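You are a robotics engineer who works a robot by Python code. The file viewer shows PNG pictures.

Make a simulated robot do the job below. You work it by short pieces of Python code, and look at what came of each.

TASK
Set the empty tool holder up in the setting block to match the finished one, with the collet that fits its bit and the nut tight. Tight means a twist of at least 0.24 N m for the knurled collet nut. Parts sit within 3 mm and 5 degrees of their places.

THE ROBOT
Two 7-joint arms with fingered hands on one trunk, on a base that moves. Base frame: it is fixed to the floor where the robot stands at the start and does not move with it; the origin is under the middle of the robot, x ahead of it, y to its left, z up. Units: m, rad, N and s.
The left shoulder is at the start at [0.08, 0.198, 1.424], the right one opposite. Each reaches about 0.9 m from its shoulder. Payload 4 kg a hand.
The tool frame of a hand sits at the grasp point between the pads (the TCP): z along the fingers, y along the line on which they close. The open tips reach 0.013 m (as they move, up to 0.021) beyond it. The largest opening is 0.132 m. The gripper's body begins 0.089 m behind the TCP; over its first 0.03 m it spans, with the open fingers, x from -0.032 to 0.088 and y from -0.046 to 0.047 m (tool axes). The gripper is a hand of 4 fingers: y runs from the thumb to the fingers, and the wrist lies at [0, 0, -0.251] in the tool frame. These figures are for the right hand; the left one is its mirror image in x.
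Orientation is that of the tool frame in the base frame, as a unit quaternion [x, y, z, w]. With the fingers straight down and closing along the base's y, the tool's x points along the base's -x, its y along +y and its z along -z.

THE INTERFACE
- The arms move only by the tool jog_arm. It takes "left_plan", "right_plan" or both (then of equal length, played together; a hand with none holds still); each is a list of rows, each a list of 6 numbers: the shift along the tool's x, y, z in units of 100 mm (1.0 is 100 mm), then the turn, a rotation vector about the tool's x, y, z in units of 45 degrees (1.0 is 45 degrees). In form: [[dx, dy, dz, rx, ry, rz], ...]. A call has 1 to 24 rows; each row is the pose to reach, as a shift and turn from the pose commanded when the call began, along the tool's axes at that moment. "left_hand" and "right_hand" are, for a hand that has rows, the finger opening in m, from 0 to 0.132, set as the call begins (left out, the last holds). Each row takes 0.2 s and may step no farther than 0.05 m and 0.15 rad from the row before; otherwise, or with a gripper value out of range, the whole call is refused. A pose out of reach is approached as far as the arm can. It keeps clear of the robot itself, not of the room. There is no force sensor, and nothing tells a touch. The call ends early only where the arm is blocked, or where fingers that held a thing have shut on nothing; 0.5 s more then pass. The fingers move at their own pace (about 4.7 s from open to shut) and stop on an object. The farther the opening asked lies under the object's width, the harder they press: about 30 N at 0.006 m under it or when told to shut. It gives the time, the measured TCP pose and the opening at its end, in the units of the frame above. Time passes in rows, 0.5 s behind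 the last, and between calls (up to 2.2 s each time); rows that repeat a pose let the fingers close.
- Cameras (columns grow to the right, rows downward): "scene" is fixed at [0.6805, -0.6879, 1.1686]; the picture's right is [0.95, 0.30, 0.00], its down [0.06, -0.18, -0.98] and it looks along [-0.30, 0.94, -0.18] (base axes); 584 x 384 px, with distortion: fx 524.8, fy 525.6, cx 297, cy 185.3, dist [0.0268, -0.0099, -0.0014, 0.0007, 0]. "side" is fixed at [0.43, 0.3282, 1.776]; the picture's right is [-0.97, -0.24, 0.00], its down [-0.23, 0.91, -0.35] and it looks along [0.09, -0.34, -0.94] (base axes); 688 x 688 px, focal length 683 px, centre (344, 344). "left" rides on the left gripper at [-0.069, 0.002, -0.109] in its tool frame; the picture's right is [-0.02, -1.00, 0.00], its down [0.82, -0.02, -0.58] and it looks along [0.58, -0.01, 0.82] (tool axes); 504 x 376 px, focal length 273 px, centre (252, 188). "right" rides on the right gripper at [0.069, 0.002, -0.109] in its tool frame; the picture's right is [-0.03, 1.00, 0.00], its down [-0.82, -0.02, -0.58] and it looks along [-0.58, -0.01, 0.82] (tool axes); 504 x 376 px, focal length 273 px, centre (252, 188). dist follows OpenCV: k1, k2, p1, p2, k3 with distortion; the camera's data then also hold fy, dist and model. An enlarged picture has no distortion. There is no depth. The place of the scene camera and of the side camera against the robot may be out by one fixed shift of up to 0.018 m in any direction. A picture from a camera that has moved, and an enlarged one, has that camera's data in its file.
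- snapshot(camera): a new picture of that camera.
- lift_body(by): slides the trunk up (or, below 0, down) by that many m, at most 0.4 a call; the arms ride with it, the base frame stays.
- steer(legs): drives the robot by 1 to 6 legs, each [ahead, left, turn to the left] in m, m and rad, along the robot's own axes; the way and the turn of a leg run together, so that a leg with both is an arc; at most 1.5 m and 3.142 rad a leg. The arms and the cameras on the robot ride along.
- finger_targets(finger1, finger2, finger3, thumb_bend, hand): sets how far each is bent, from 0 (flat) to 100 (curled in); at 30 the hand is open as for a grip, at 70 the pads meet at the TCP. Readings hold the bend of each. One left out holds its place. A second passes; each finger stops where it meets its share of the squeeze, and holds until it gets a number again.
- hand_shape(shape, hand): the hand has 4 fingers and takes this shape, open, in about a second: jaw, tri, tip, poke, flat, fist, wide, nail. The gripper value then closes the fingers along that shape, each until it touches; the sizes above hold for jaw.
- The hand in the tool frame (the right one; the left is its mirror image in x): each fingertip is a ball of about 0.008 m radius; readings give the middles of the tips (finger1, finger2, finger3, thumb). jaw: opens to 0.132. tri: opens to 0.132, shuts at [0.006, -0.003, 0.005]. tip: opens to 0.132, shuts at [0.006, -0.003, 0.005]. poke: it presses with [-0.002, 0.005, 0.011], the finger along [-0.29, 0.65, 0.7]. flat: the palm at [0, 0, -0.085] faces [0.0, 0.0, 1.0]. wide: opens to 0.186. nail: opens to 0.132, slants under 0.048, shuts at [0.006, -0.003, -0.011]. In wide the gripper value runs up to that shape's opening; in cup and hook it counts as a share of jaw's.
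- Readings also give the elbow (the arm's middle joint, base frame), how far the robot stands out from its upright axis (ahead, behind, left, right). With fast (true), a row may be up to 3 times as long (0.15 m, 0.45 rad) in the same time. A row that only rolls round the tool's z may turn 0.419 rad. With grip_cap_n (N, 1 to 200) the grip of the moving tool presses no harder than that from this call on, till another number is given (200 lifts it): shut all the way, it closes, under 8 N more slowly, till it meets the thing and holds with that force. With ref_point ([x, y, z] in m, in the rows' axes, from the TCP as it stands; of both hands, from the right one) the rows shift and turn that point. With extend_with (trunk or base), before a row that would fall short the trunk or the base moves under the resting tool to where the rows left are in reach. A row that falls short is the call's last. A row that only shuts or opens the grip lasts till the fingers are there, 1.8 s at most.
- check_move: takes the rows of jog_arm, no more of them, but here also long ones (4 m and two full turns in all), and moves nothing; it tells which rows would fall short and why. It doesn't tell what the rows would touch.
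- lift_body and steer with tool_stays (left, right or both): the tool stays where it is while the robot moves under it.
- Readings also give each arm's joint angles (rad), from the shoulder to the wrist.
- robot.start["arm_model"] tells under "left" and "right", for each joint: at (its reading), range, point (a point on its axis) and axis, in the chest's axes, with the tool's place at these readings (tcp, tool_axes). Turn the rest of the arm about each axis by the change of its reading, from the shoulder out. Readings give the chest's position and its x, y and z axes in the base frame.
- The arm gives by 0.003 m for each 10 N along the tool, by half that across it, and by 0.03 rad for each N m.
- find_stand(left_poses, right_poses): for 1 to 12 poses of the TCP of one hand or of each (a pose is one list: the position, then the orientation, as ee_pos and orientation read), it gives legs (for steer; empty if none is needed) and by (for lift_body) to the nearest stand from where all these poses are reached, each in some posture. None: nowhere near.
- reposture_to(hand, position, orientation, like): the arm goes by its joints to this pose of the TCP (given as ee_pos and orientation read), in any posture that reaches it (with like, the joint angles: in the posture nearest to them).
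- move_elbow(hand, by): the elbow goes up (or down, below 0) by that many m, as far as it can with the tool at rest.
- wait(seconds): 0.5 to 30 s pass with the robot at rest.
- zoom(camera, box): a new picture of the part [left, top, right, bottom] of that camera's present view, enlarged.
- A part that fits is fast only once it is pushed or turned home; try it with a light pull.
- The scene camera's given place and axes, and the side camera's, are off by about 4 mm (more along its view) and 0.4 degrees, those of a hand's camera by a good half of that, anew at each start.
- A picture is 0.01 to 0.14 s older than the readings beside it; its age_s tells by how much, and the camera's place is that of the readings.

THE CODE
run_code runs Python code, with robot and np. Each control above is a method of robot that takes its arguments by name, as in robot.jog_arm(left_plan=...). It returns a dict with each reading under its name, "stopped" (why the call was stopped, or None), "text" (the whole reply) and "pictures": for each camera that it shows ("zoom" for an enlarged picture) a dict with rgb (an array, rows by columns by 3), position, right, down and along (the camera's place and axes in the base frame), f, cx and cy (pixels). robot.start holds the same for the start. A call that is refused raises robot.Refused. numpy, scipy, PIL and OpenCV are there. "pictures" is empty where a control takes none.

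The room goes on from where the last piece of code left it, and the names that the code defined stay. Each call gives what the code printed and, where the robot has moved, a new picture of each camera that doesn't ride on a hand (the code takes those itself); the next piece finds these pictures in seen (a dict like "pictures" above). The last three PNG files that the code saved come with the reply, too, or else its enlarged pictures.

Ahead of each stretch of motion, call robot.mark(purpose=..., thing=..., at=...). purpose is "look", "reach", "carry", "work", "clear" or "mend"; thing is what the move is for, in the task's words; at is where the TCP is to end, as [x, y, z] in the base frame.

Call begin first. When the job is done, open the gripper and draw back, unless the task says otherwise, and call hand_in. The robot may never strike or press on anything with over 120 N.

Request:
begin()

```text
The code runs in /workdir/runs/start0.
time: 0.0
left_ee_pos: [0.3778, 0.2606, 0.987]
left_orientation: [-0.001, 1.0, 0.0, 0.0]
left_gripper_width: 0.1317
left_shape: jaw
left_bend: [30.0, 30.0, 30.0, 30.0]
left_fingertips: [[-0.0182, 0.0742, 0.005], [0.0181, 0.0739, 0.0045], [0.0178, -0.0742, 0.0053], [-0.018, -0.0741, 0.0051]]
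left_joint angles: [0.208, -0.684, 1.182, 1.438, 0.993, -2.513, 2.356]
left_elbow: [0.087, 0.1984, 1.1598]
right_ee_pos: [0.3703, -0.1174, 0.9874]
right_orientation: [0.0, 1.0, 0.0, -0.001]
right_gripper_width: 0.1318
right_shape: jaw
right_bend: [30.0, 30.0, 30.0, 30.0]
right_fingertips: [[0.0181, 0.0744, 0.0053], [-0.018, 0.0741, 0.0055], [-0.0179, -0.0739, 0.0056], [0.0176, -0.0734, 0.004]]
right_joint angles: [-0.269, -0.595, 1.014, 1.576, 2.035, 2.649, 0.733]
right_elbow: [0.0868, -0.1963, 1.146]
trunk travel left (down, up): [-0.833, 0.007]
robot x, y, heading: [-0.0003, -0.0003, -0.004]
stands out: [0.473, 0.275, 0.344, 0.289]
chest position: [0.0012, 0.0005, 1.424]
chest axes: [[1.0, 0.0, -0.001], [0.0, 1.0, -0.0002], [0.001, 0.0002, 1.0]]
at 0 s; pictures: scene, side
```

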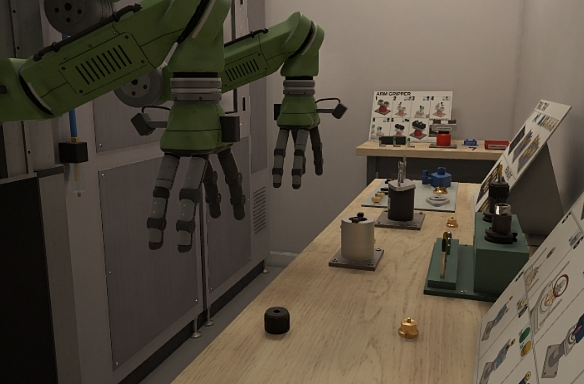

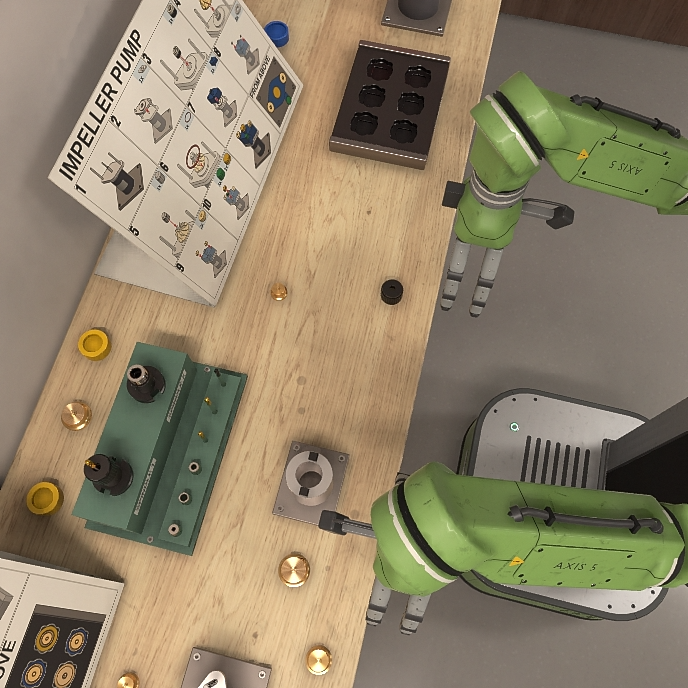

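```python
import json
print(robot.start.keys())
print(robot.start['arm_model'])
from PIL import Image
def sv(r,name,key=None):
    p=r['pictures']; k=key or list(p)[0]
    Image.fromarray(p[k]['rgb']).save(name); return p[k]
z1=sv(robot.zoom(camera='side',box=[60,330,260,570]),'z1.png')
z2=sv(robot.zoom(camera='scene',box=[410,170,550,310]),'z2.png')
z3=sv(robot.zoom(camera='side',box=[260,425,370,535]),'z3.png')
print({k:v for k,v in z1.items() if k!='rgb'}, z1['rgb'].shape)
```

```text
dict_keys(['stopped', 'text', 'time', 'left_ee_pos', 'left_orientation', 'left_gripper_width', 'left_shape', 'left_bend', 'left_fingertips', 'left_joint angles', 'left_elbow', 'right_ee_pos', 'right_orientation', 'right_gripper_width', 'right_shape', 'right_bend', 'right_fingertips', 'right_joint angles', 'right_elbow', 'trunk travel left (down, up)', 'robot x, y, heading', 'stands out', 'chest position', 'chest axes', 'pictures', 'arm_model'])
{'left': {'at': [0.20717, -0.68417, 1.18211, 1.4378, 0.99362, -2.51258, 2.35707], 'range': [[-1.8675, 1.8675], [-1.15192, 2.16421], [-0.45379, 1.65806], [0.03491, 2.56563], [-2.86234, 2.86234], [-2.86234, 2.86234], [-3.00197, 3.00197]], 'point': [[0.0784, 0.1972, 0.1003], [0.0785, 0.1972, 0.0003], [-0.0252, 0.1754, -0.13], [0.0844, 0.1985, -0.2602], [0.1862, 0.2199, -0.2589], [0.3758, 0.2597, -0.1846], [0.3759, 0.2598, -0.2546]], 'axis': [[-0.001, -0.0002, 1.0], [0.2058, -0.9786, 0.0], [0.2058, -0.9786, 0.0], [0.2058, -0.9786, 0.0], [-0.9138, -0.1921, -0.3579], [-0.614, -0.612, 0.4985], [-0.0017, -0.001, 1.0]], 'slides': [False, False, False, False, False, False, False], 'tcp': [0.3763, 0.26, -0.436], 'tool_axes': [[-1.0, 0.0005, -0.0017], [0.0005, 1.0, 0.001], [0.0017, 0.001, -1.0]]}, 'right': {'at': [-0.26791, -0.59498, 1.01369, 1.57603, 2.03558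, 2.65011, 0.73304], 'range': [[-1.8675, 1.8675], [-1.15192, 2.16421], [-0.45379, 1.65806], [0.03491, 2.56563], [-2.86234, 2.86234], [-2.86234, 2.86234], [-3.00197, 3.00197]], 'point': [[0.0784, -0.1979, 0.1002], [0.0785, -0.1978, 0.0002], [-0.0121, -0.2227, -0.139], [0.0856, -0.1959, -0.2777], [0.1857, -0.1684, -0.2702], [0.368, -0.1184, -0.1847], [0.3681, -0.1184, -0.2547]], 'axis': [[0.001, 0.0002, -1.0], [0.2648, -0.9643, 0.0001], [0.2648, -0.9643, 0.0001], [0.2648, -0.9643, 0.0001], [0.8785, 0.2413, 0.4124], [0.6445, 0.5794, -0.499], [0.0016, 0.0003, -1.0]], 'slides': [False, False, False, False, False, False, False], 'tcp': [0.3684, -0.1183, -0.436], 'tool_axes': [[-1.0, 0.0002, -0.0016], [0.0002, 1.0, 0.0003], [0.0016, 0.0003, -1.0]]}}
{'position': array([0.43  , 0.3282, 1.776 ]), 'right': array([-0.9704, -0.2413,  0.    ]), 'down': array([-0.2257,  0.9078, -0.3534]), 'along': array([ 0.0853, -0.343 , -0.9355]), 'f': 1958.6, 'cx': 871.5, 'cy': 40.1, 'age_s': 0.022} (688, 688, 3)
at 0 s; pictures: z1.png, z2.png, z3.png
```

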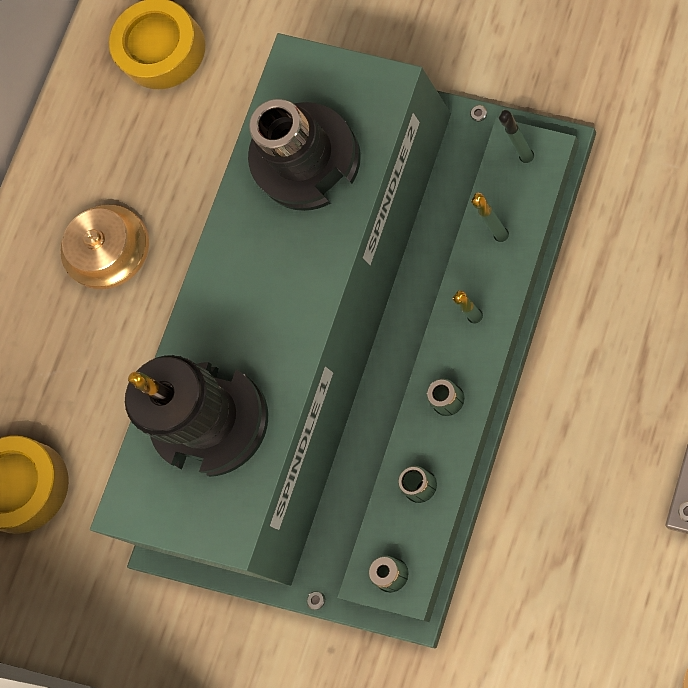

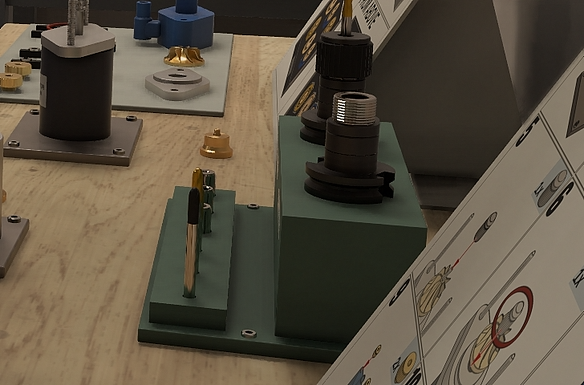

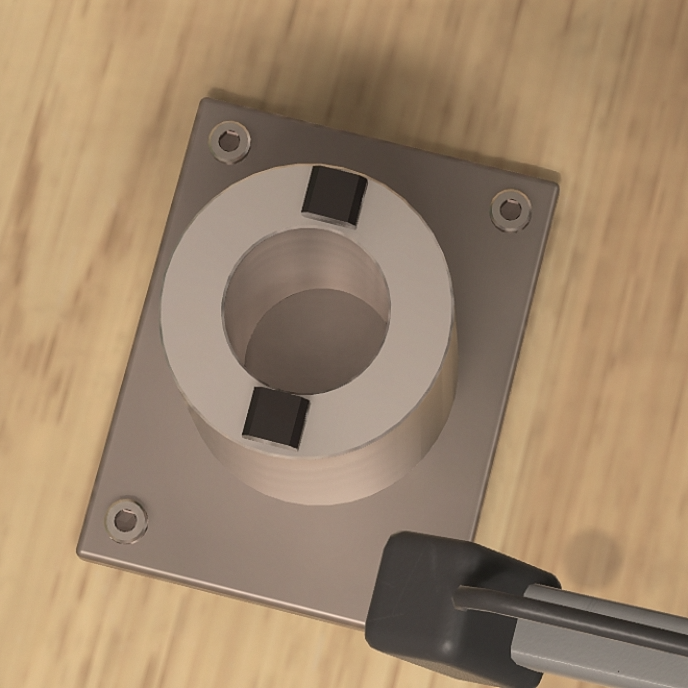

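```python
z1=sv(robot.zoom(camera='side',box=[75,440,145,510]),'z1.png')
z2=sv(robot.zoom(camera='side',box=[165,360,255,450]),'z2.png')
z3=sv(robot.zoom(camera='side',box=[140,450,230,540]),'z3.png')
```

```text
at 0 s; pictures: z1.png, z2.png, z3.png
```

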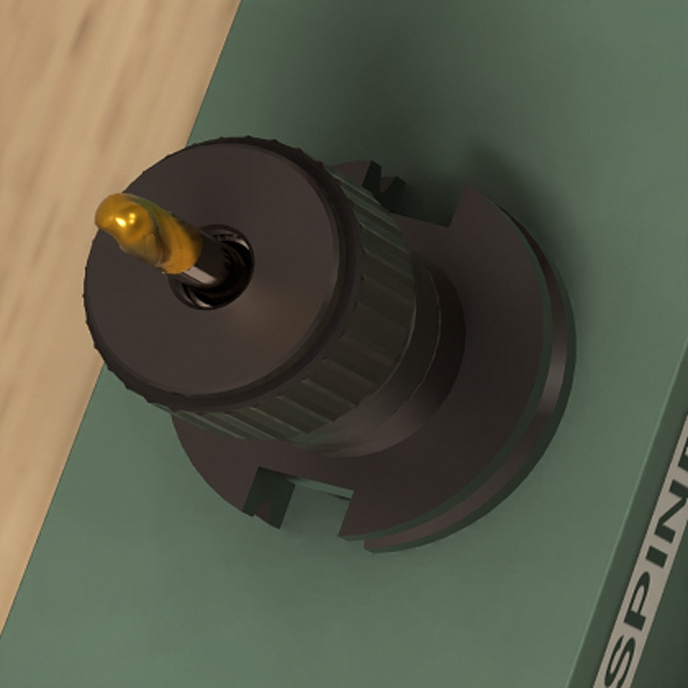

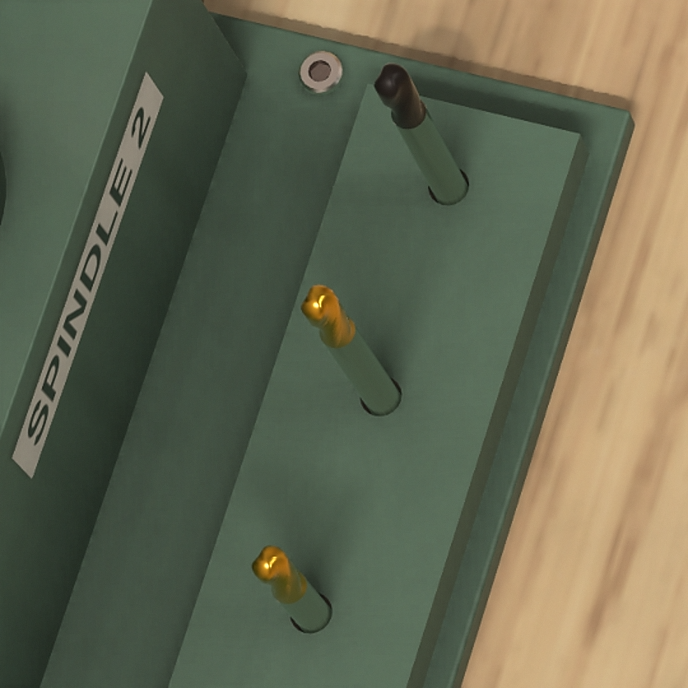

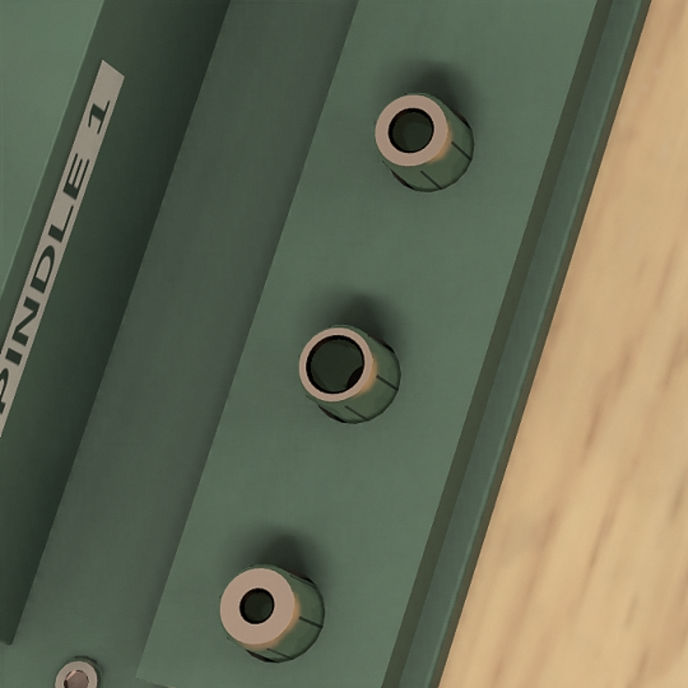

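```python
s1=sv(robot.zoom(camera='scene',box=[455,150,545,250]),'z1.png')
s2=sv(robot.zoom(camera='scene',box=[410,220,490,290]),'z2.png')
s3=sv(robot.zoom(camera='scene',box=[315,200,405,275]),'z3.png')
```

```text
at 0 s; pictures: z1.png, z2.png, z3.png
```

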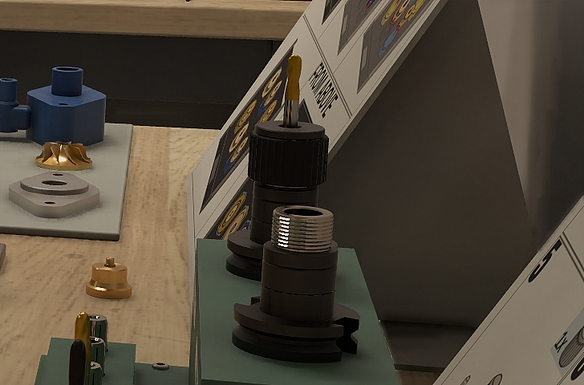

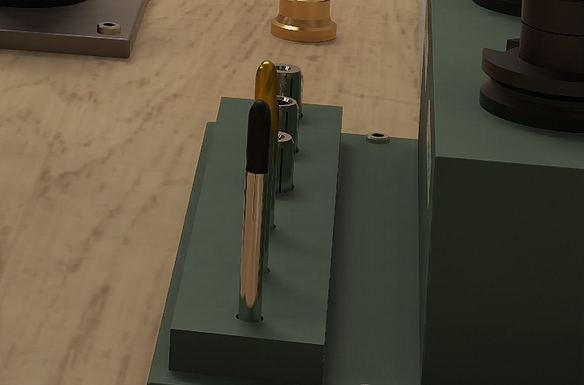

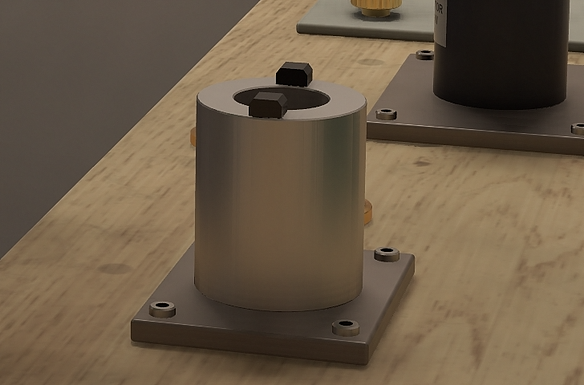

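```python
l0=sv(robot.snapshot(camera='left'),'z1.png')
r0=sv(robot.snapshot(camera='right'),'z2.png')
s4=sv(robot.zoom(camera='scene',box=[245,295,315,345]),'z3.png')
print({k:v for k,v in l0.items() if k!='rgb'})
print({k:v for k,v in r0.items() if k!='rgb'})
```

```text
{'position': array([0.4476, 0.2616, 1.0957]), 'right': array([ 2.610e-02, -9.997e-01, -6.000e-04]), 'down': array([-0.8155, -0.0217,  0.5785]), 'along': array([-0.5782, -0.0145, -0.8157]), 'f': 273.3, 'cx': 252.0, 'cy': 188.0, 'age_s': 0.031}
{'position': array([ 0.3007, -0.1165,  1.0957]), 'right': array([ 2.640e-02,  9.997e-01, -4.000e-04]), 'down': array([ 0.8165, -0.0213,  0.5769]), 'along': array([ 0.5767, -0.0155, -0.8168]), 'f': 273.3, 'cx': 252.0, 'cy': 188.0, 'age_s': 0.047}
at 0 s; pictures: z1.png, z2.png, z3.png
```

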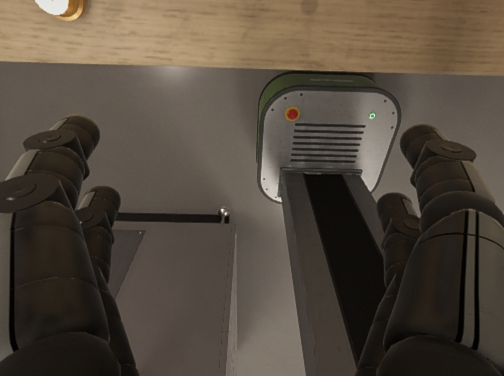

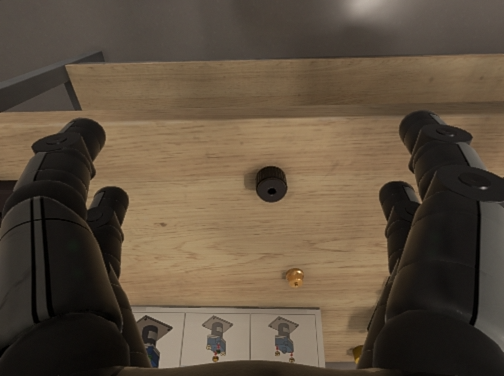

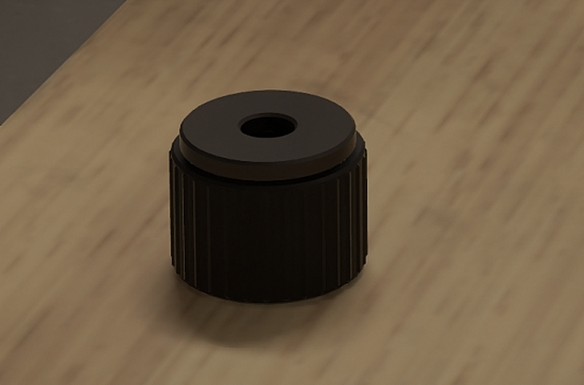

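```python
from scipy.spatial.transform import Rotation as Rot
from scipy.optimize import least_squares
import cv2
def ray(p,u,v):
    d=np.array(p['along'])+np.array(p['right'])*(u-p['cx'])/p['f']+np.array(p['down'])*(v-p['cy'])/p.get('fy',p['f'])
    return np.array(p['position'],float), d/np.linalg.norm(d)
def proj(p,X):
    d=np.asarray(X,float)-p['position']
    z=d@p['along']
    return np.stack([p['cx']+p['f']*(d@p['right'])/z, p['cy']+p.get('fy',p['f'])*(d@p['down'])/z],-1)
def tri(*obs):
    A=np.zeros((3,3));b=np.zeros(3);R=[]
    for p,u,v in obs:
        o,d=ray(p,u,v);M=np.eye(3)-np.outer(d,d);A+=M;b+=M@o;R.append((o,M))
    X=np.linalg.solve(A,b)
    return X,[round(float(np.linalg.norm(M@(X-o))),4) for o,M in R]
def onz(p,u,v,z):
    o,d=ray(p,u,v);return o+d*(z-o[2])/d[2]
np.set_printoptions(precision=4,suppress=True)
sd_fin,sd_bits,sd_col=z1,z2,z3
a1=sv(robot.zoom(camera='side',box=[420,250,510,340]),'z1.png')
a2=sv(robot.zoom(camera='scene',box=[135,170,265,260]),'z2.png')
a3=sv(robot.zoom(camera='side',box=[350,570,440,660]),'z3.png')
for h,cams in (('right',[a1,a2]),('left',[a3])):
    st=robot.start
    R=Rot.from_quat(st[h+'_orientation']); T=R.apply(st[h+'_fingertips'])+st[h+'_ee_pos']
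    print(T)
    for c in cams: print(proj(c,T), c['f'], {k:v for k,v in c.items() if k!='rgb'})
```

```text
[[ 0.3522 -0.043   0.9821]
 [ 0.3883 -0.0433  0.9819]
 [ 0.3882 -0.1913  0.9818]
 [ 0.3527 -0.1908  0.9834]]
[[ 417.6774  483.495 ]
 [ 203.066   434.27  ]
 [ 363.441  -314.3685]
 [ 564.7622 -274.7007]] 5223.0 {'position': array([0.43  , 0.3282, 1.776 ]), 'right': array([-0.9704, -0.2413,  0.    ]), 'down': array([-0.2257,  0.9078, -0.3534]), 'along': array([ 0.0853, -0.343 , -0.9355]), 'f': 5223.0, 'cx': -581.0, 'cy': 718.6, 'age_s': 0.022}
[[346.4299 221.9276]
 [447.4698 231.5504]
 [214.136  371.2486]
 [ 96.0714 351.7703]] 2250.1 {'position': array([ 0.6805, -0.6879,  1.1686]), 'right': array([0.9532, 0.3022, 0.    ]), 'down': array([ 0.0559, -0.1762, -0.9828]), 'along': array([-0.297 ,  0.9368, -0.1848]), 'f': 2250.1, 'cx': 707.3, 'cy': 65.2, 'age_s': 0.045}
[[0.3959 0.3348 0.982 ]
 [0.3596 0.3345 0.9825]
 [0.3601 0.1864 0.9817]
 [0.3959 0.1865 0.9819]]
[[ 177.4116  356.5875]
 [ 429.6945  420.9644]
 [ 632.1607 -612.7994]
 [ 399.3746 -669.7223]] 5223.0 {'position': array([0.43  , 0.3282, 1.776 ]), 'right': array([-0.9704, -0.2413,  0.    ]), 'down': array([-0.2257,  0.9078, -0.3534]), 'along': array([ 0.0853, -0.343 , -0.9355]), 'f': 5223.0, 'cx': -45.9, 'cy': -1727.6, 'age_s': 0.022}
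at 0 s; pictures: z1.png, z2.png, z3.png
```

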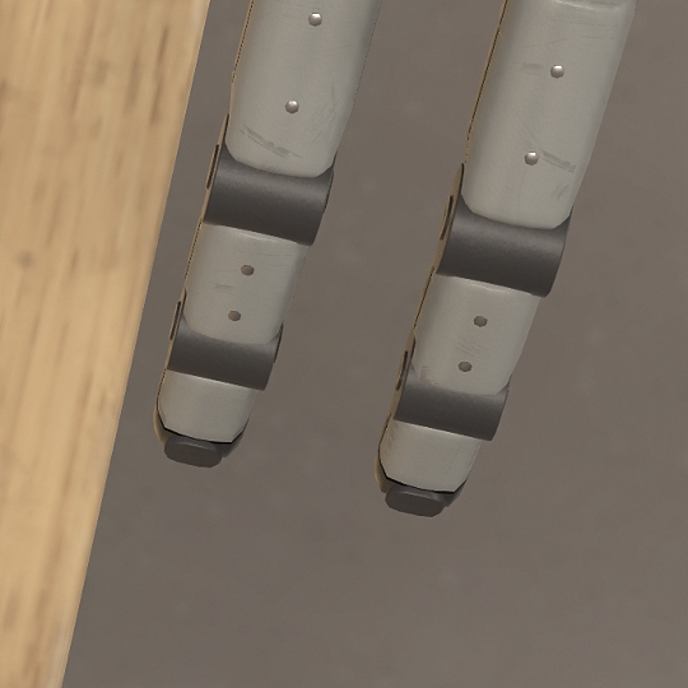

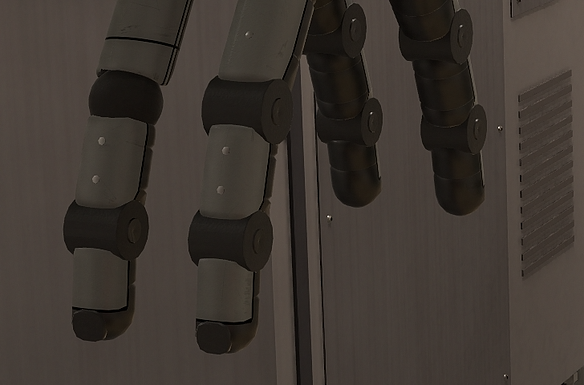

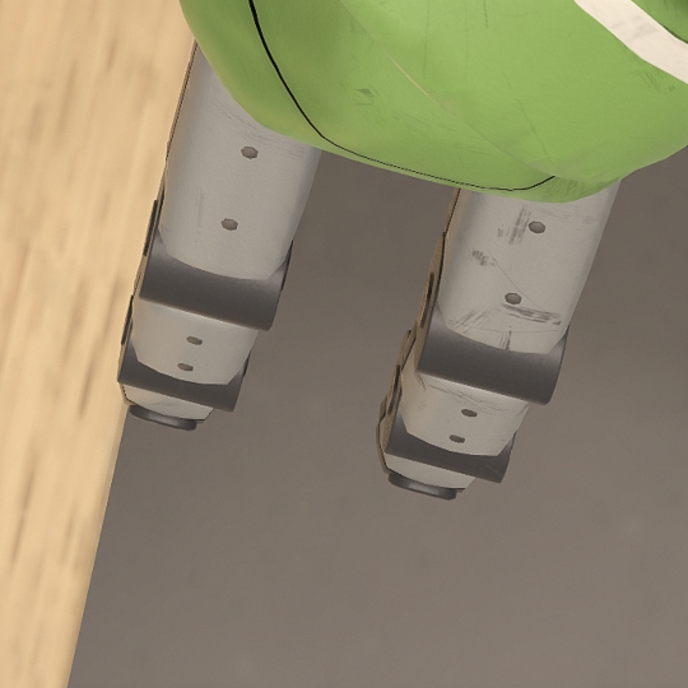

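```python
def Z(cam,box,name=None,gamma=1.0):
    r=robot.zoom(camera=cam,box=[float(b) for b in box]); p=list(r['pictures'].values())[0]
    if name:
        im=(255*(p['rgb']/255.)**gamma).astype(np.uint8)
        Image.fromarray(im).save(name)
    return p
sd_emp=Z('side',[110,350,180,420],'z1.png',0.7)
sd_nut=Z('side',[362,262,422,322],'z2.png',0.7)
sc_emp=Z('scene',[465,198,541,248],'z3.png',0.6)
sd_blk=Z('side',[260,425,370,535])
```

```text
at 0 s; pictures: z1.png, z2.png, z3.png
```

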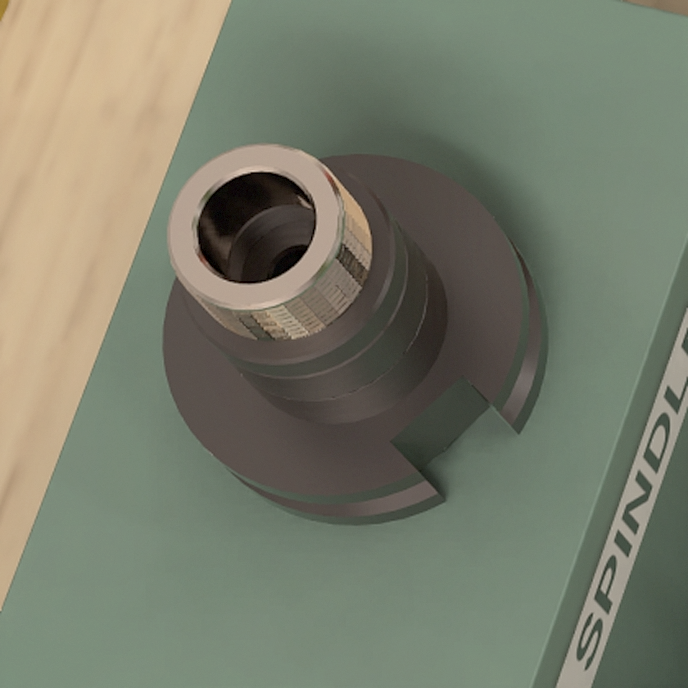

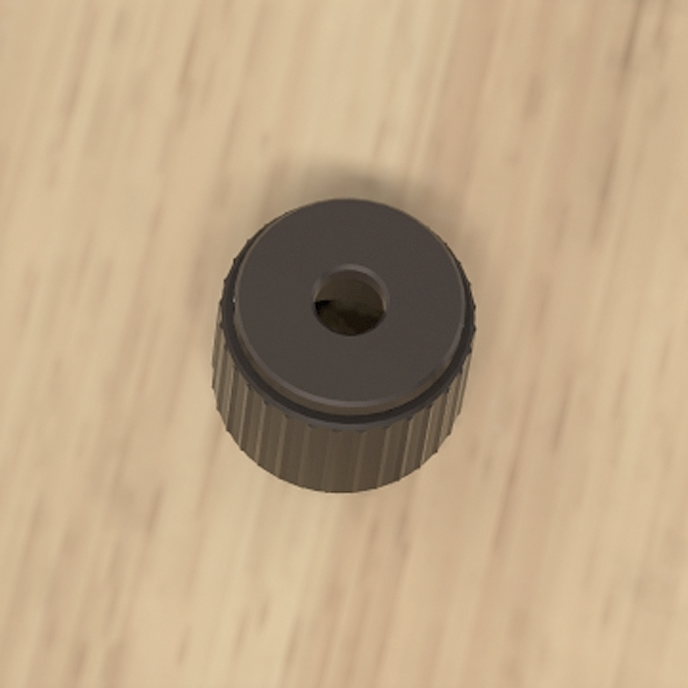

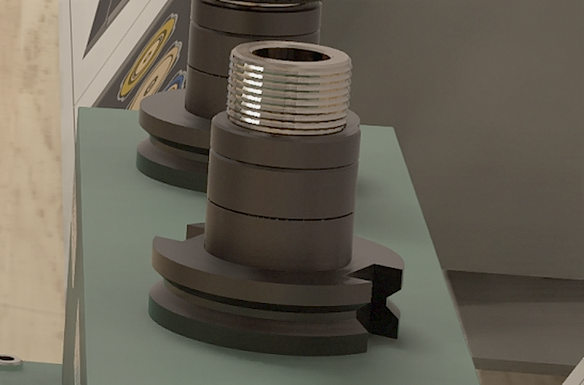

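```python
corr={
'nut':[(sd_nut,350.5,300),(s4,268,125)],
'emp':[(sd_emp,256.5,224.5),(sc_emp,290.5,54)],
'blk':[(sd_blk,307,311),(s3,281.5,98.5)],
'fin':[(sd_fin,213,267),(s1,290,126)],
'fintip':[(sd_fin,116,214),(s1,294,56)],
'blacktip':[(sd_bits,391,79),(s2,259,100)],
'blackhole':[(sd_bits,448,186),(s2,250,317)],
'goldtip':[(sd_bits,317,300),(s2,266,60)],
'col4':[(sd_col,257,606),(s2,287,69)],
'bs1':[(sd_blk,229,141),(s3,345,324)],
'bs2':[(sd_blk,511,208),(s3,162,306)],
'bs3':[(sd_blk,126,520),(s3,387,251)],
'rs2':[(sd_col,76,678),(s2,378,135)],
}
for k,v in corr.items(): print(k,*tri(*v))
r_nut=Z('right',[240,155,304,215],'z1.png',0.7)
sc_l=Z('scene',[255,140,345,200],'z2.png',0.6)
sc_r=Z('scene',[135,170,265,260],'z3.png',0.6)
```

```text
nut [ 0.4651 -0.0971  0.8875] [0.0011, 0.0011]
emp [0.7387 0.1375 0.993 ] [0.0027, 0.0027]
blk [0.5092 0.1978 0.9395] [0.0027, 0.0027]
fin [0.7389 0.2572 1.0057] [0.0034, 0.0034]
fintip [0.7387 0.2571 1.037 ] [0.0032, 0.0032]
blacktip [0.6583 0.0983 0.9458] [0.0024, 0.0024]
blackhole [0.659  0.0981 0.8842] [0.0024, 0.0024]
goldtip [0.6585 0.1381 0.9464] [0.0026, 0.0026]
col4 [0.6601 0.2974 0.9007] [0.0042, 0.0042]
bs1 [0.5401 0.1568 0.8755] [0.0023, 0.0023]
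bs2 [0.4784 0.1564 0.8756] [0.0024, 0.0024]
bs3 [0.5404 0.2384 0.8758] [0.003, 0.003]
rs2 [0.6915 0.3147 0.8754] [0.0035, 0.0035]
at 0 s; pictures: z1.png, z2.png, z3.png
```

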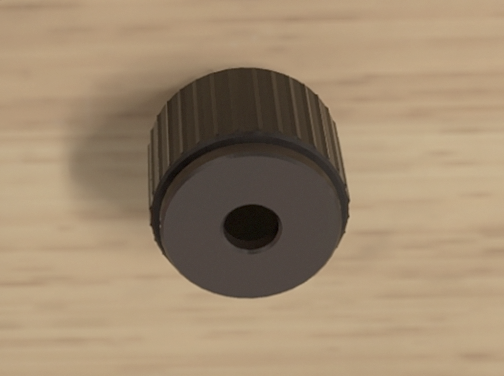

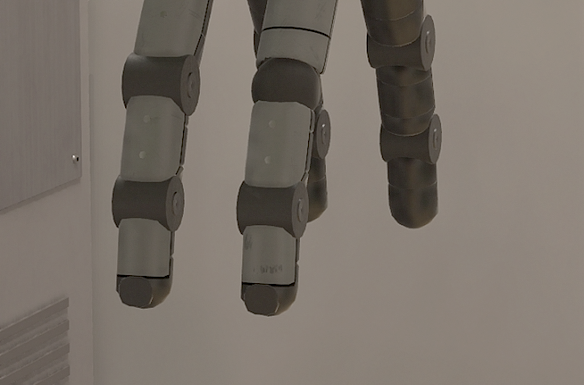

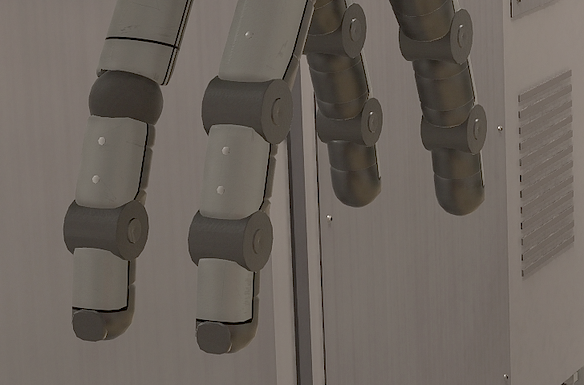

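```python
st=robot.start
def pose(st,h): return np.array(st[h+'_ee_pos'],float),Rot.from_quat(st[h+'_orientation'])
def tips(st,h):
    p,R=pose(st,h); return R.apply(st[h+'_fingertips'])+p
for p in (sd_nut,sd_emp,sd_blk,sd_fin,sd_bits,sd_col,a1,a3): p['cam']='side'
for p in (s1,s2,s3,s4,sc_emp,sc_l,sc_r,a2): p['cam']='scene'
r_nut['cam']='right'
CAL={c:np.zeros(6) for c in ('side','scene','left','right')}
def cor(p,cal=None):
    cal=cal or CAL; c=cal[p['cam']]
    M=np.stack([p['right'],p['down'],p['along']],1)
    u,s,vt=np.linalg.svd(M); M=u@vt
    M2=M@Rot.from_rotvec(c[3:]).as_matrix()
    q=dict(p); q['position']=p['position']+(M@c[:3] if p['cam'] in('left','right') else c[:3])
    q['right'],q['down'],q['along']=M2.T
    return q
TR=tips(st,'right');TL=tips(st,'left')
known=[(sc_r,356,184,TR[0],.0007),(sc_r,460,191,TR[1],.0007),(sc_r,227,323,TR[2],.0007),(sc_r,104,311,TR[3],.0007),
(sc_l,144,280,TL[2],.0007),(sc_l,269,288,TL[3],.0007),(sc_l,413.5,204,TL[0],.0007),
(a1,423,463,TR[0],.001),(a1,200,413,TR[1],.001),(a3,433,432,TL[1],.0015)]
corr['nut'].append((r_nut,251.5,225))
def perp(p,u,v,X):
    q=proj(p,X); z=(X-p['position'])@p['along']; return (q-[u,v])*z/p['f']
def bundle(corr,known,extra=None):
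    names=list(corr); X0=np.concatenate([tri(*[(cor(p),u,v) for p,u,v in corr[k]])[0] for k in names])
    def un(x):
        cal={'side':x[3:9]+np.r_[x[:3],0,0,0],'scene':x[9:15]+np.r_[x[:3],0,0,0],'right':x[15:21],'left':x[21:27]}
        return cal,{k:x[27+3*i:30+3*i] for i,k in enumerate(names)}
    def f(x):
        cal,P=un(x); r=[x[:3]/.01,x[3:6]/.003,x[6:9]/.005,x[9:12]/.003,x[12:15]/.005,x[15:18]/.0017,x[18:21]/.003,x[21:24]/.0017,x[24:27]/.003]
        for k in names:
            for p,u,v in corr[k]: r.append(perp(cor(p,cal),u,v,P[k])/(.0003 if p['cam'] in('side','scene') else .0005))
        for p,u,v,X,s in known: r.append(perp(cor(p,cal),u,v,X)/s)
        r.append((P['fin']-P['fintip'])[:2]/.0004)
        r.append(np.array([P['bs1'][2]-P['bs2'][2],P['bs1'][2]-P['bs3'][2],P['bs1'][2]-P['rs2'][2]])/.0005)
        if extra: r.append(extra(P))
        return np.concatenate(r)
    s=least_squares(f,np.r_[np.zeros(27),X0],x_scale=.001)
    print('cost',s.cost,'shift',s.x[:3]); return un(s.x)
CAL,P=bundle(corr,known)
for k in CAL: print(k,CAL[k])
for k in P: print(k,P[k])
for p,u,v,X,s in known: print(perp(cor(p),u,v,X)*1000)
dn=[0,1,0,0]
for h in ('left','right'):
    for nm,pts in (('all',[[.74,.135,.96],[.74,.135,1.06],[.66,.22,.885],[.51,.195,.96],[.465,-.1,.87]]),('nonut',[[.74,.135,.96],[.74,.135,1.06],[.66,.22,.885],[.51,.195,.96]]),('nut',[[.51,.195,.96],[.51,.195,1.05],[.465,-.1,.87]])):
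        r=robot.find_stand(**{h+'_poses':[p+dn for p in pts]}); print(h,nm,r['text'])
```

```text
cost 15.217648558298388 shift [-0.      0.0008 -0.011 ]
side [-0.0005 -0.0004 -0.0125  0.0018  0.001   0.0037]
scene [ 0.0004  0.0021 -0.0105 -0.0045 -0.0072  0.0026]
right [ 0.0009  0.0014 -0.0001 -0.0012  0.0008  0.0001]
left [-0.  0. -0. -0. -0.  0.]
nut [ 0.4627 -0.0997  0.8751]
emp [0.7356 0.1345 0.9798]
blk [0.5064 0.195  0.9255]
fin [0.7357 0.2543 0.992 ]
fintip [0.7356 0.2543 1.0232]
blacktip [0.6555 0.0954 0.9327]
blackhole [0.6561 0.095  0.8714]
goldtip [0.6556 0.1351 0.9331]
col4 [0.657  0.2944 0.8867]
bs1 [0.5373 0.1538 0.8619]
bs2 [0.4756 0.1535 0.8619]
bs3 [0.5375 0.2355 0.8618]
rs2 [0.6882 0.3116 0.8616]
[ 0.7694 -0.3915]
[-0.1106  0.2505]
[-0.5645  0.6224]
[ 0.6743 -1.1313]
[0.5634 0.6277]
[-0.3334  0.1122]
[-0.4526 -0.0608]
[-0.2184 -0.4219]
[ 0.6423 -0.2577]
[0.4755 0.4261]
left all legs: [[0.15, 0.0, 0.0], [0.0, 0.0, -0.262]]
by: 0.0
left nonut legs: [[0.15, 0.0, 0.0]]
by: -0.1
left nut legs: [[0.075, -0.075, 0.0]]
by: 0.0
right all legs: [[0.15, 0.15, 0.0], [0.0, 0.0, 0.262]]
by: -0.1
right nonut legs: [[0.15, 0.15, 0.0], [0.0, 0.0, 0.262]]
by: -0.1
right nut legs: [[0.075, 0.075, 0.0]]
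by: 0.0
at 0 s; pictures: scene, side
```

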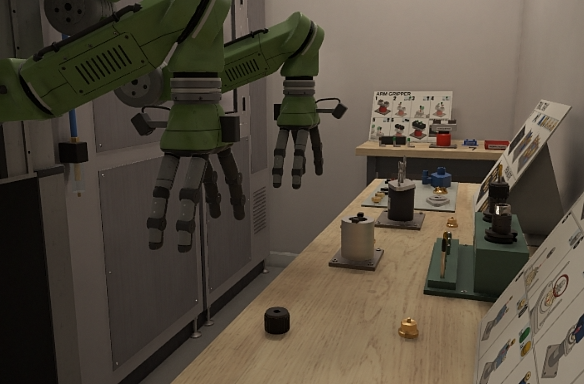

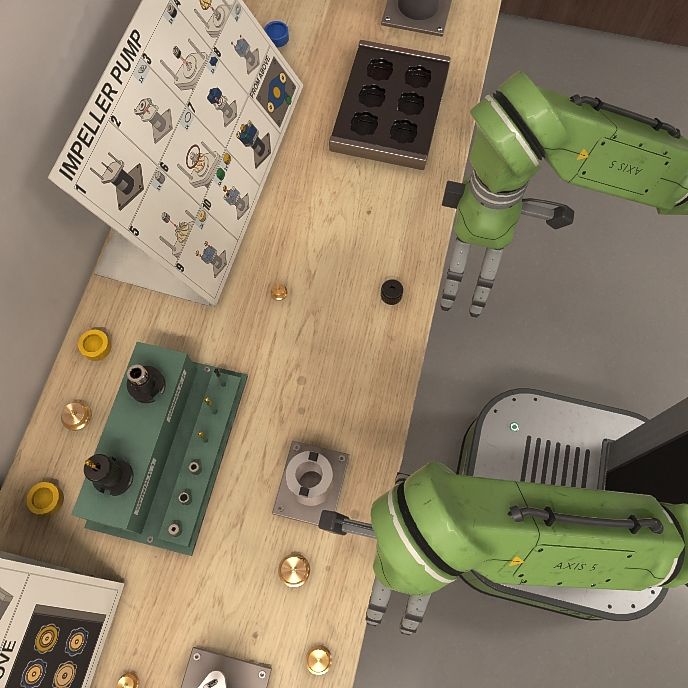

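```python
def sc(p,X): q=cor(p); return ((X-q['position'])@q['along'])/q['f']*1000
def hz(p,v,xy,u=None):
    q=cor(p); 
    f=lambda z: proj(q,np.r_[xy[0],xy[1],z[0]])[1]-v
    return round(float(least_squares(f,[.9]).x[0]),4)
def dist(p,a,b,z): return np.linalg.norm(onz(cor(p),*a,z)-onz(cor(p),*b,z))*1000
print('collets')
for c,a,b,a2_,b2 in (((411,130),(375,130),(448,130),(388,130),(434,130)),((335,364),(299,364),(372,364),(306,364),(364,364)),((257,606),(220,606),(294,606),(240,606),(274,606))):
    print(onz(cor(sd_col),*c,.8867),dist(sd_col,a,b,.8867),dist(sd_col,a2_,b2,.8867))
print('bits: black shank',sc(s2,P['blacktip'])*22.5,'fin shank',sc(s1,P['fin'])*15)
print('gold long',dist(sd_bits,(342,375),(372,358),.9),'short',dist(sd_bits,(288,612),(318,594),.88),'fin',dist(sd_fin,(172,274),(202,228),1.0))
print('holes',onz(cor(sd_bits),380,397,.871),onz(cor(sd_bits),311,613,.871))
print('short tip z',hz(sd_bits,562,[.656,.175]))
print('holder top OD/ID',dist(sd_emp,(168,226),(345,226),.98),dist(sd_emp,(198,226),(315,226),.98))
e=P['emp'];k=sc(sc_emp,e)
print('thread',k*122,'body',k*149,'flange',k*252)
for nm,v in (('top',54),('shoulder',122),('fl top',252),('fl bot',322)): print(nm,hz(sc_emp,v,e))
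n=P['nut'];k=sc(s4,n);print('nut',k*198,k*176,k*58,hz(s4,125,n),hz(s4,143,n),hz(s4,258,n))
f_=P['fin'];k=sc(s1,f_);print('fin nut',k*80,hz(s1,177,f_),'flute end',hz(s1,99,f_))
print('black flute end',hz(s2,172,P['blacktip']))
print('block OD/ID',dist(sd_blk,(161,311),(454,311),.9255),dist(sd_blk,(222,311),(391,311),.9255))
k1=onz(cor(sd_blk),334,191,.931);k2=onz(cor(sd_blk),275,413,.931);print(k1,k2,np.degrees(np.arctan2(*(k2-k1)[1::-1])),'key w',dist(sd_blk,(301,215),(355,228),.926))
# slot
zt=.937
A=[onz(cor(sd_emp),*uv,zt) for uv in ((390,443),(465,376),(420,473),(493,404))]
print(A,np.linalg.norm(A[0]-A[1]));m=(A[2]+A[3])/2-e;print(m,np.degrees(np.arctan2(m[1],m[0])),np.degrees(np.arctan2(*(A[0]-A[1])[1::-1]))+90)
sc_fin=Z('scene',[461,158,537,208],'z1.png',0.6)
sd_b=Z('side',[185,385,230,445],'z2.png',0.8)
sd_base=Z('side',[400,340,688,640],'z3.png',0.8)
```

```text
collets
[0.6563 0.2145 0.8867] 12.272049953052903 7.733073199388491
[0.6564 0.2544 0.8867] 12.079733473917212 9.597597223788142
[0.6564 0.2943 0.8867] 12.049917753926009 5.536448697712827
bits: black shank 6.058802521214709 fin shank 6.598639429569538
gold long 5.760087456410569 short 5.84651113759514 fin 5.921679040205378
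holes [0.6563 0.135  0.871 ] [0.6562 0.1747 0.871 ]
short tip z 0.9103
holder top OD/ID 21.746043952183634 14.374503629131285
thread 23.5231752865637 body 28.729123915557306 flange 48.58885387060699
top 0.9798
shoulder 0.9663
fl top 0.9402
fl bot 0.9261
nut 32.516424188279125 28.90348816735922 9.52501314606156 0.8751 0.872 0.8516
fin nut 35.19274362437087 0.969 flute end 1.004
black flute end 0.9125
block OD/ID 57.29926359042575 33.04975240490816
[0.5066 0.1719 0.931 ] [0.5068 0.2162 0.931 ] 89.82047610482226 key w 10.98060326412216
[array([0.7256, 0.1478, 0.937 ]), array([0.7193, 0.137 , 0.937 ]), array([0.7206, 0.1507, 0.937 ]), array([0.7145, 0.1397, 0.937 ])] 0.012509508966141449
[-0.018   0.0106 -0.0428] 149.4420424960613 149.4598829886686
at 0 s; pictures: z1.png, z2.png, z3.png
```

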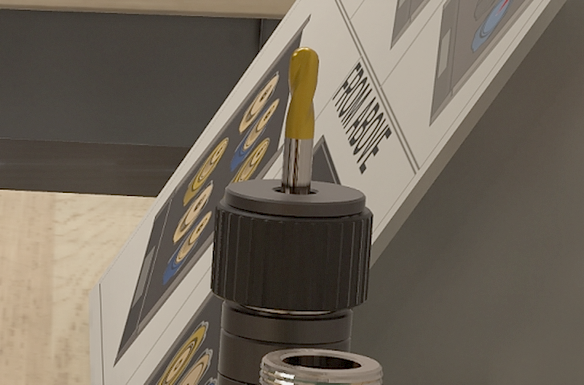

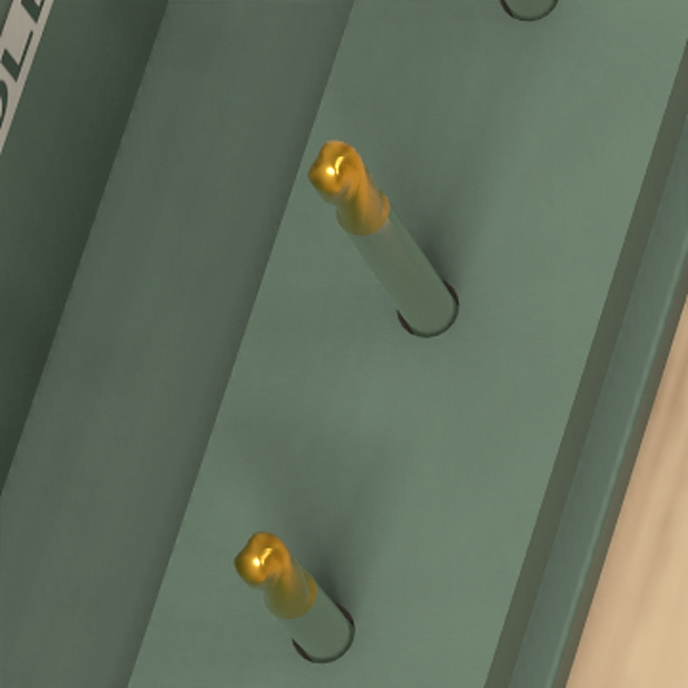

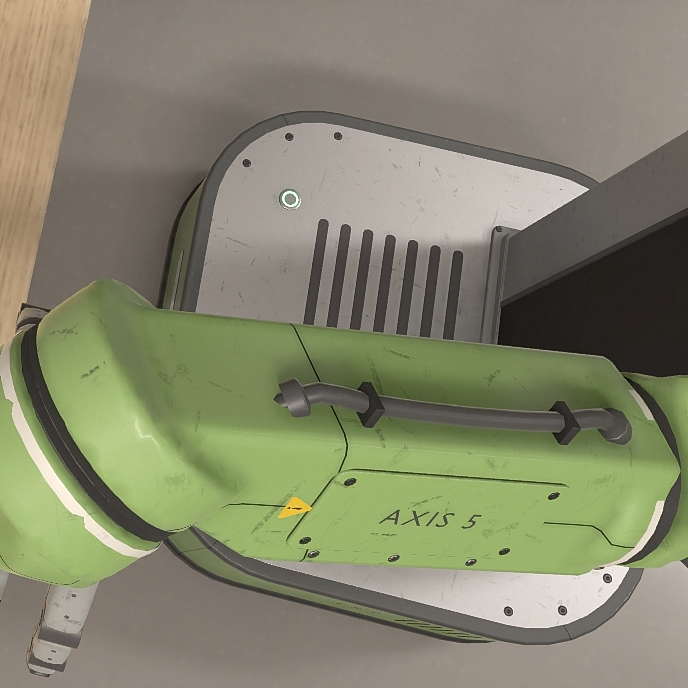

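```python
R0=Rot.from_quat([0,1,0,0])
def Ry(deg): return Rot.from_euler('z',deg,degrees=True)*R0
def yaw_of(R): return (R*R0.inv()).as_euler('ZYX',degrees=True)
def row(p0,Ra,p,Rb): return list(map(float,np.r_[Ra.inv().apply(np.asarray(p)-p0)/.1,(Ra.inv()*Rb).as_rotvec()/(np.pi/4)]))
p0,Ra=pose(st,'left')
for d in (.09,.11,.13,.15):
    r=robot.check_move(left_plan=[row(p0,Ra,[.736-d,.135,1.03],Ry(-120.6)),row(p0,Ra,[.736-d,.135,.95],Ry(-120.6)),row(p0,Ra,[.656-d,.215,.885],Ry(-179))])
    print(d,r['text'])
p0,Ra=pose(st,'right')
for d in (.09,.12,.15):
    D=np.hypot(.506-d-.078,.195+.198)
    r=robot.check_move(right_plan=[row(p0,Ra,[.078+D,-.198,1.06],Ry(-50)),row(p0,Ra,[.078+D,-.198,.98],Ry(-50))])
    print(d,D,r['text'])
# tall things nearby
sd0=dict(st['pictures']['side'],cam='side');sc0=dict(st['pictures']['scene'],cam='scene')
print(onz(cor(sd0),215,305,.85),onz(cor(sd0),305,85,.85),onz(cor(sd0),124,580,.85),onz(cor(sd0),190,648,.86),onz(cor(sd0),270,668,.86),onz(cor(sd0),295,571,.86))
```

```text
0.09 every row is in reach
left fingertips at the last pose, as now bent (base frame): [[0.549, 0.14, 0.88], [0.585, 0.14, 0.88], [0.582, 0.288, 0.881], [0.546, 0.288, 0.881]]
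0.11 every row is in reach
left fingertips at the last pose, as now bent (base frame): [[0.529, 0.14, 0.88], [0.565, 0.141, 0.88], [0.562, 0.289, 0.881], [0.526, 0.288, 0.881]]
0.13 every row is in reach
left fingertips at the last pose, as now bent (base frame): [[0.509, 0.14, 0.88], [0.545, 0.141, 0.88], [0.542, 0.289, 0.881], [0.506, 0.288, 0.88]]
0.15 every row is in reach
left fingertips at the last pose, as now bent (base frame): [[0.489, 0.14, 0.88], [0.525, 0.141, 0.88], [0.522, 0.289, 0.881], [0.486, 0.288, 0.88]]
0.09 0.5183560552361668 every row is in reach
right fingertips at the last pose, as now bent (base frame): [[0.641, -0.137, 0.976], [0.664, -0.165, 0.976], [0.55, -0.26, 0.976], [0.527, -0.232, 0.976]]
0.12 0.4993125273813987 every row is in reach
right fingertips at the last pose, as now bent (base frame): [[0.622, -0.137, 0.976], [0.645, -0.165, 0.976], [0.531, -0.26, 0.975], [0.508, -0.232, 0.975]]
0.15 0.48138653907229273 every row is in reach
right fingertips at the last pose, as now bent (base frame): [[0.604, -0.137, 0.976], [0.627, -0.165, 0.976], [0.513, -0.26, 0.975], [0.49, -0.232, 0.975]]
[ 0.71   -0.0236  0.85  ] [ 0.6856 -0.4434  0.85  ] [0.7067 0.367  0.85  ] [0.5989 0.4211 0.86  ] [0.4988 0.4192 0.86  ] [0.4987 0.3054 0.86  ]
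at 0 s; pictures: scene, side
```

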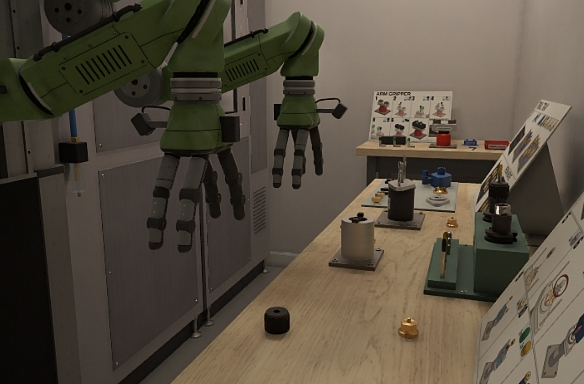

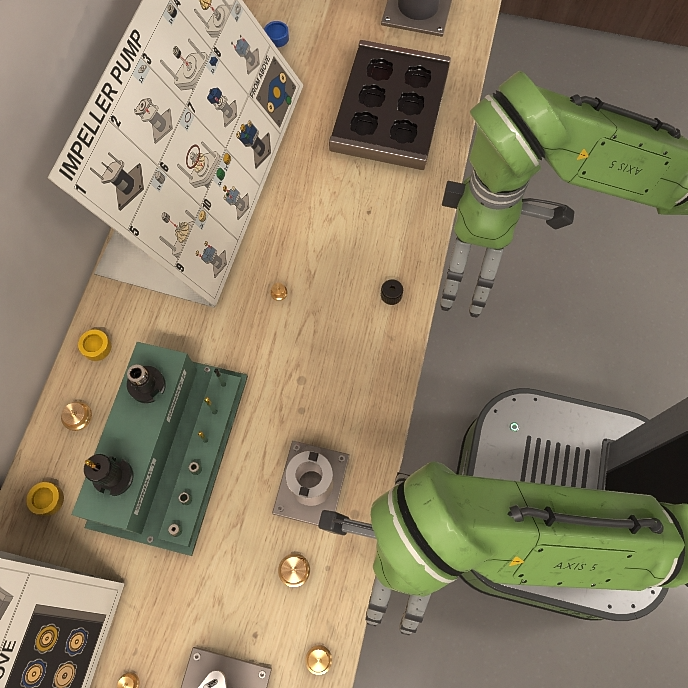

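```python
CMD={};LOG=[]
def sync(r,hs=('left','right')):
    for h in hs: CMD[h]=pose(r,h)
def show(r,h):
    p,R=pose(r,h); print('t',r['time'],'stop',r['stopped'],h,p,'ypr',yaw_of(R),'w',r[h+'_gripper_width'],'j',r[h+'_joint angles'])
def jog(h,poses,w=None,**kw):
    """poses: list of (p,R) in base frame"""
    global cur
    for i in range(0,len(poses),24):
        ch=poses[i:i+24]; p0,Ra=CMD[h]
        a={h+'_plan':[row(p0,Ra,p,R) for p,R in ch]}
        if w is not None and i==0: a[h+'_hand']=w
        cur=robot.jog_arm(**a,**kw); LOG.append(cur)
        CMD[h]=(np.array(ch[-1][0],float),ch[-1][1])
        if cur['stopped']:
            print(cur['text']); sync(cur,[h]); break
    show(cur,h); return cur
def ease(n):
    t=np.arange(1,n+1)/n; return .5*t+.5*(.5-.5*np.cos(np.pi*t))
def path(h,pts,R=None,n=None,yaw=None):
    """Bezier from the commanded pose through control points pts; turn to R (or by yaw degrees) on the way"""
    from math import comb
    p0,Ra=CMD[h]; C=np.array([p0]+[np.asarray(p,float) for p in pts]); m=len(C)-1
    rv=((R if R is not None else Ra)*Ra.inv()).as_rotvec() if yaw is None else np.array([0,0,np.radians(yaw)])
    return [(sum(comb(m,k)*s**k*(1-s)**(m-k)*C[k] for k in range(m+1)),Rot.from_rotvec(rv*s)*Ra) for s in ease(n)]
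def Z(cam,box=None,name=None,gamma=1.0):
    r=robot.zoom(camera=cam,box=[float(b) for b in box]) if box is not None else robot.snapshot(camera=cam)
    p=dict(list(r['pictures'].values())[0]); p['cam']=cam
    if name: Image.fromarray((255*(p['rgb']/255.)**gamma).astype(np.uint8)).save(name)
    return p
robot.mark(purpose='reach',thing='empty tool holder',at=[0.736,0.135,0.956])
cur=robot.steer(legs=[[0.11,0,0]]); print(cur['text']); sync(cur)
if not cur['stopped']:
    jog('left',path('left',[[.55,.2,1.04],[.67,.135,1.04],[.7356,.1345,1.012]],Ry(-120.6),20),w=0.05)
    L1=Z('left',None,'z1.png',0.7)
```

```text
time: 2.5
left_ee_pos: [0.4922, 0.2607, 0.9864]
left_orientation: [0.0, 1.0, 0.0, -0.001]
left_gripper_width: 0.1317
left_shape: jaw
left_bend: [30.0, 30.0, 30.0, 30.0]
left_fingertips: [[-0.0182, 0.0742, 0.005], [0.0181, 0.0739, 0.0045], [0.0178, -0.0742, 0.0053], [-0.018, -0.0741, 0.0051]]
left_joint angles: [0.206, -0.668, 1.166, 1.459, 1.03, -2.559, 2.395]
left_elbow: [0.1993, 0.1998, 1.1566]
right_ee_pos: [0.4842, -0.1177, 0.987]
right_orientation: [0.001, 1.0, 0.0, -0.002]
right_gripper_width: 0.1318
right_shape: jaw
right_bend: [30.0, 30.0, 30.0, 30.0]
right_fingertips: [[0.0181, 0.0744, 0.0053], [-0.018, 0.0741, 0.0055], [-0.0179, -0.0739, 0.0056], [0.0176, -0.0734, 0.004]]
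right_joint angles: [-0.267, -0.604, 1.038, 1.566, 2.021, 2.669, 0.717]
right_elbow: [0.2017, -0.1935, 1.1454]
trunk travel left (down, up): [-0.829, 0.011]
robot x, y, heading: [0.1115, 0.0027, -0.002]
stands out: [0.476, 0.275, 0.344, 0.289]
chest position: [0.1171, 0.0005, 1.4199]
chest axes: [[1.0, 0.0, -0.0039], [0.0, 1.0, -0.0003], [0.0039, 0.0003, 1.0]]
t 7.4 stop None left [0.7324 0.133  1.0141] ypr [-120.5103   -0.1564    0.0427] w 0.0496 j [-0.117, 0.513, 0.443, 0.92, 0.908, -2.395, 0.49]
at 7 s; pictures: scene, side, z1.png
```

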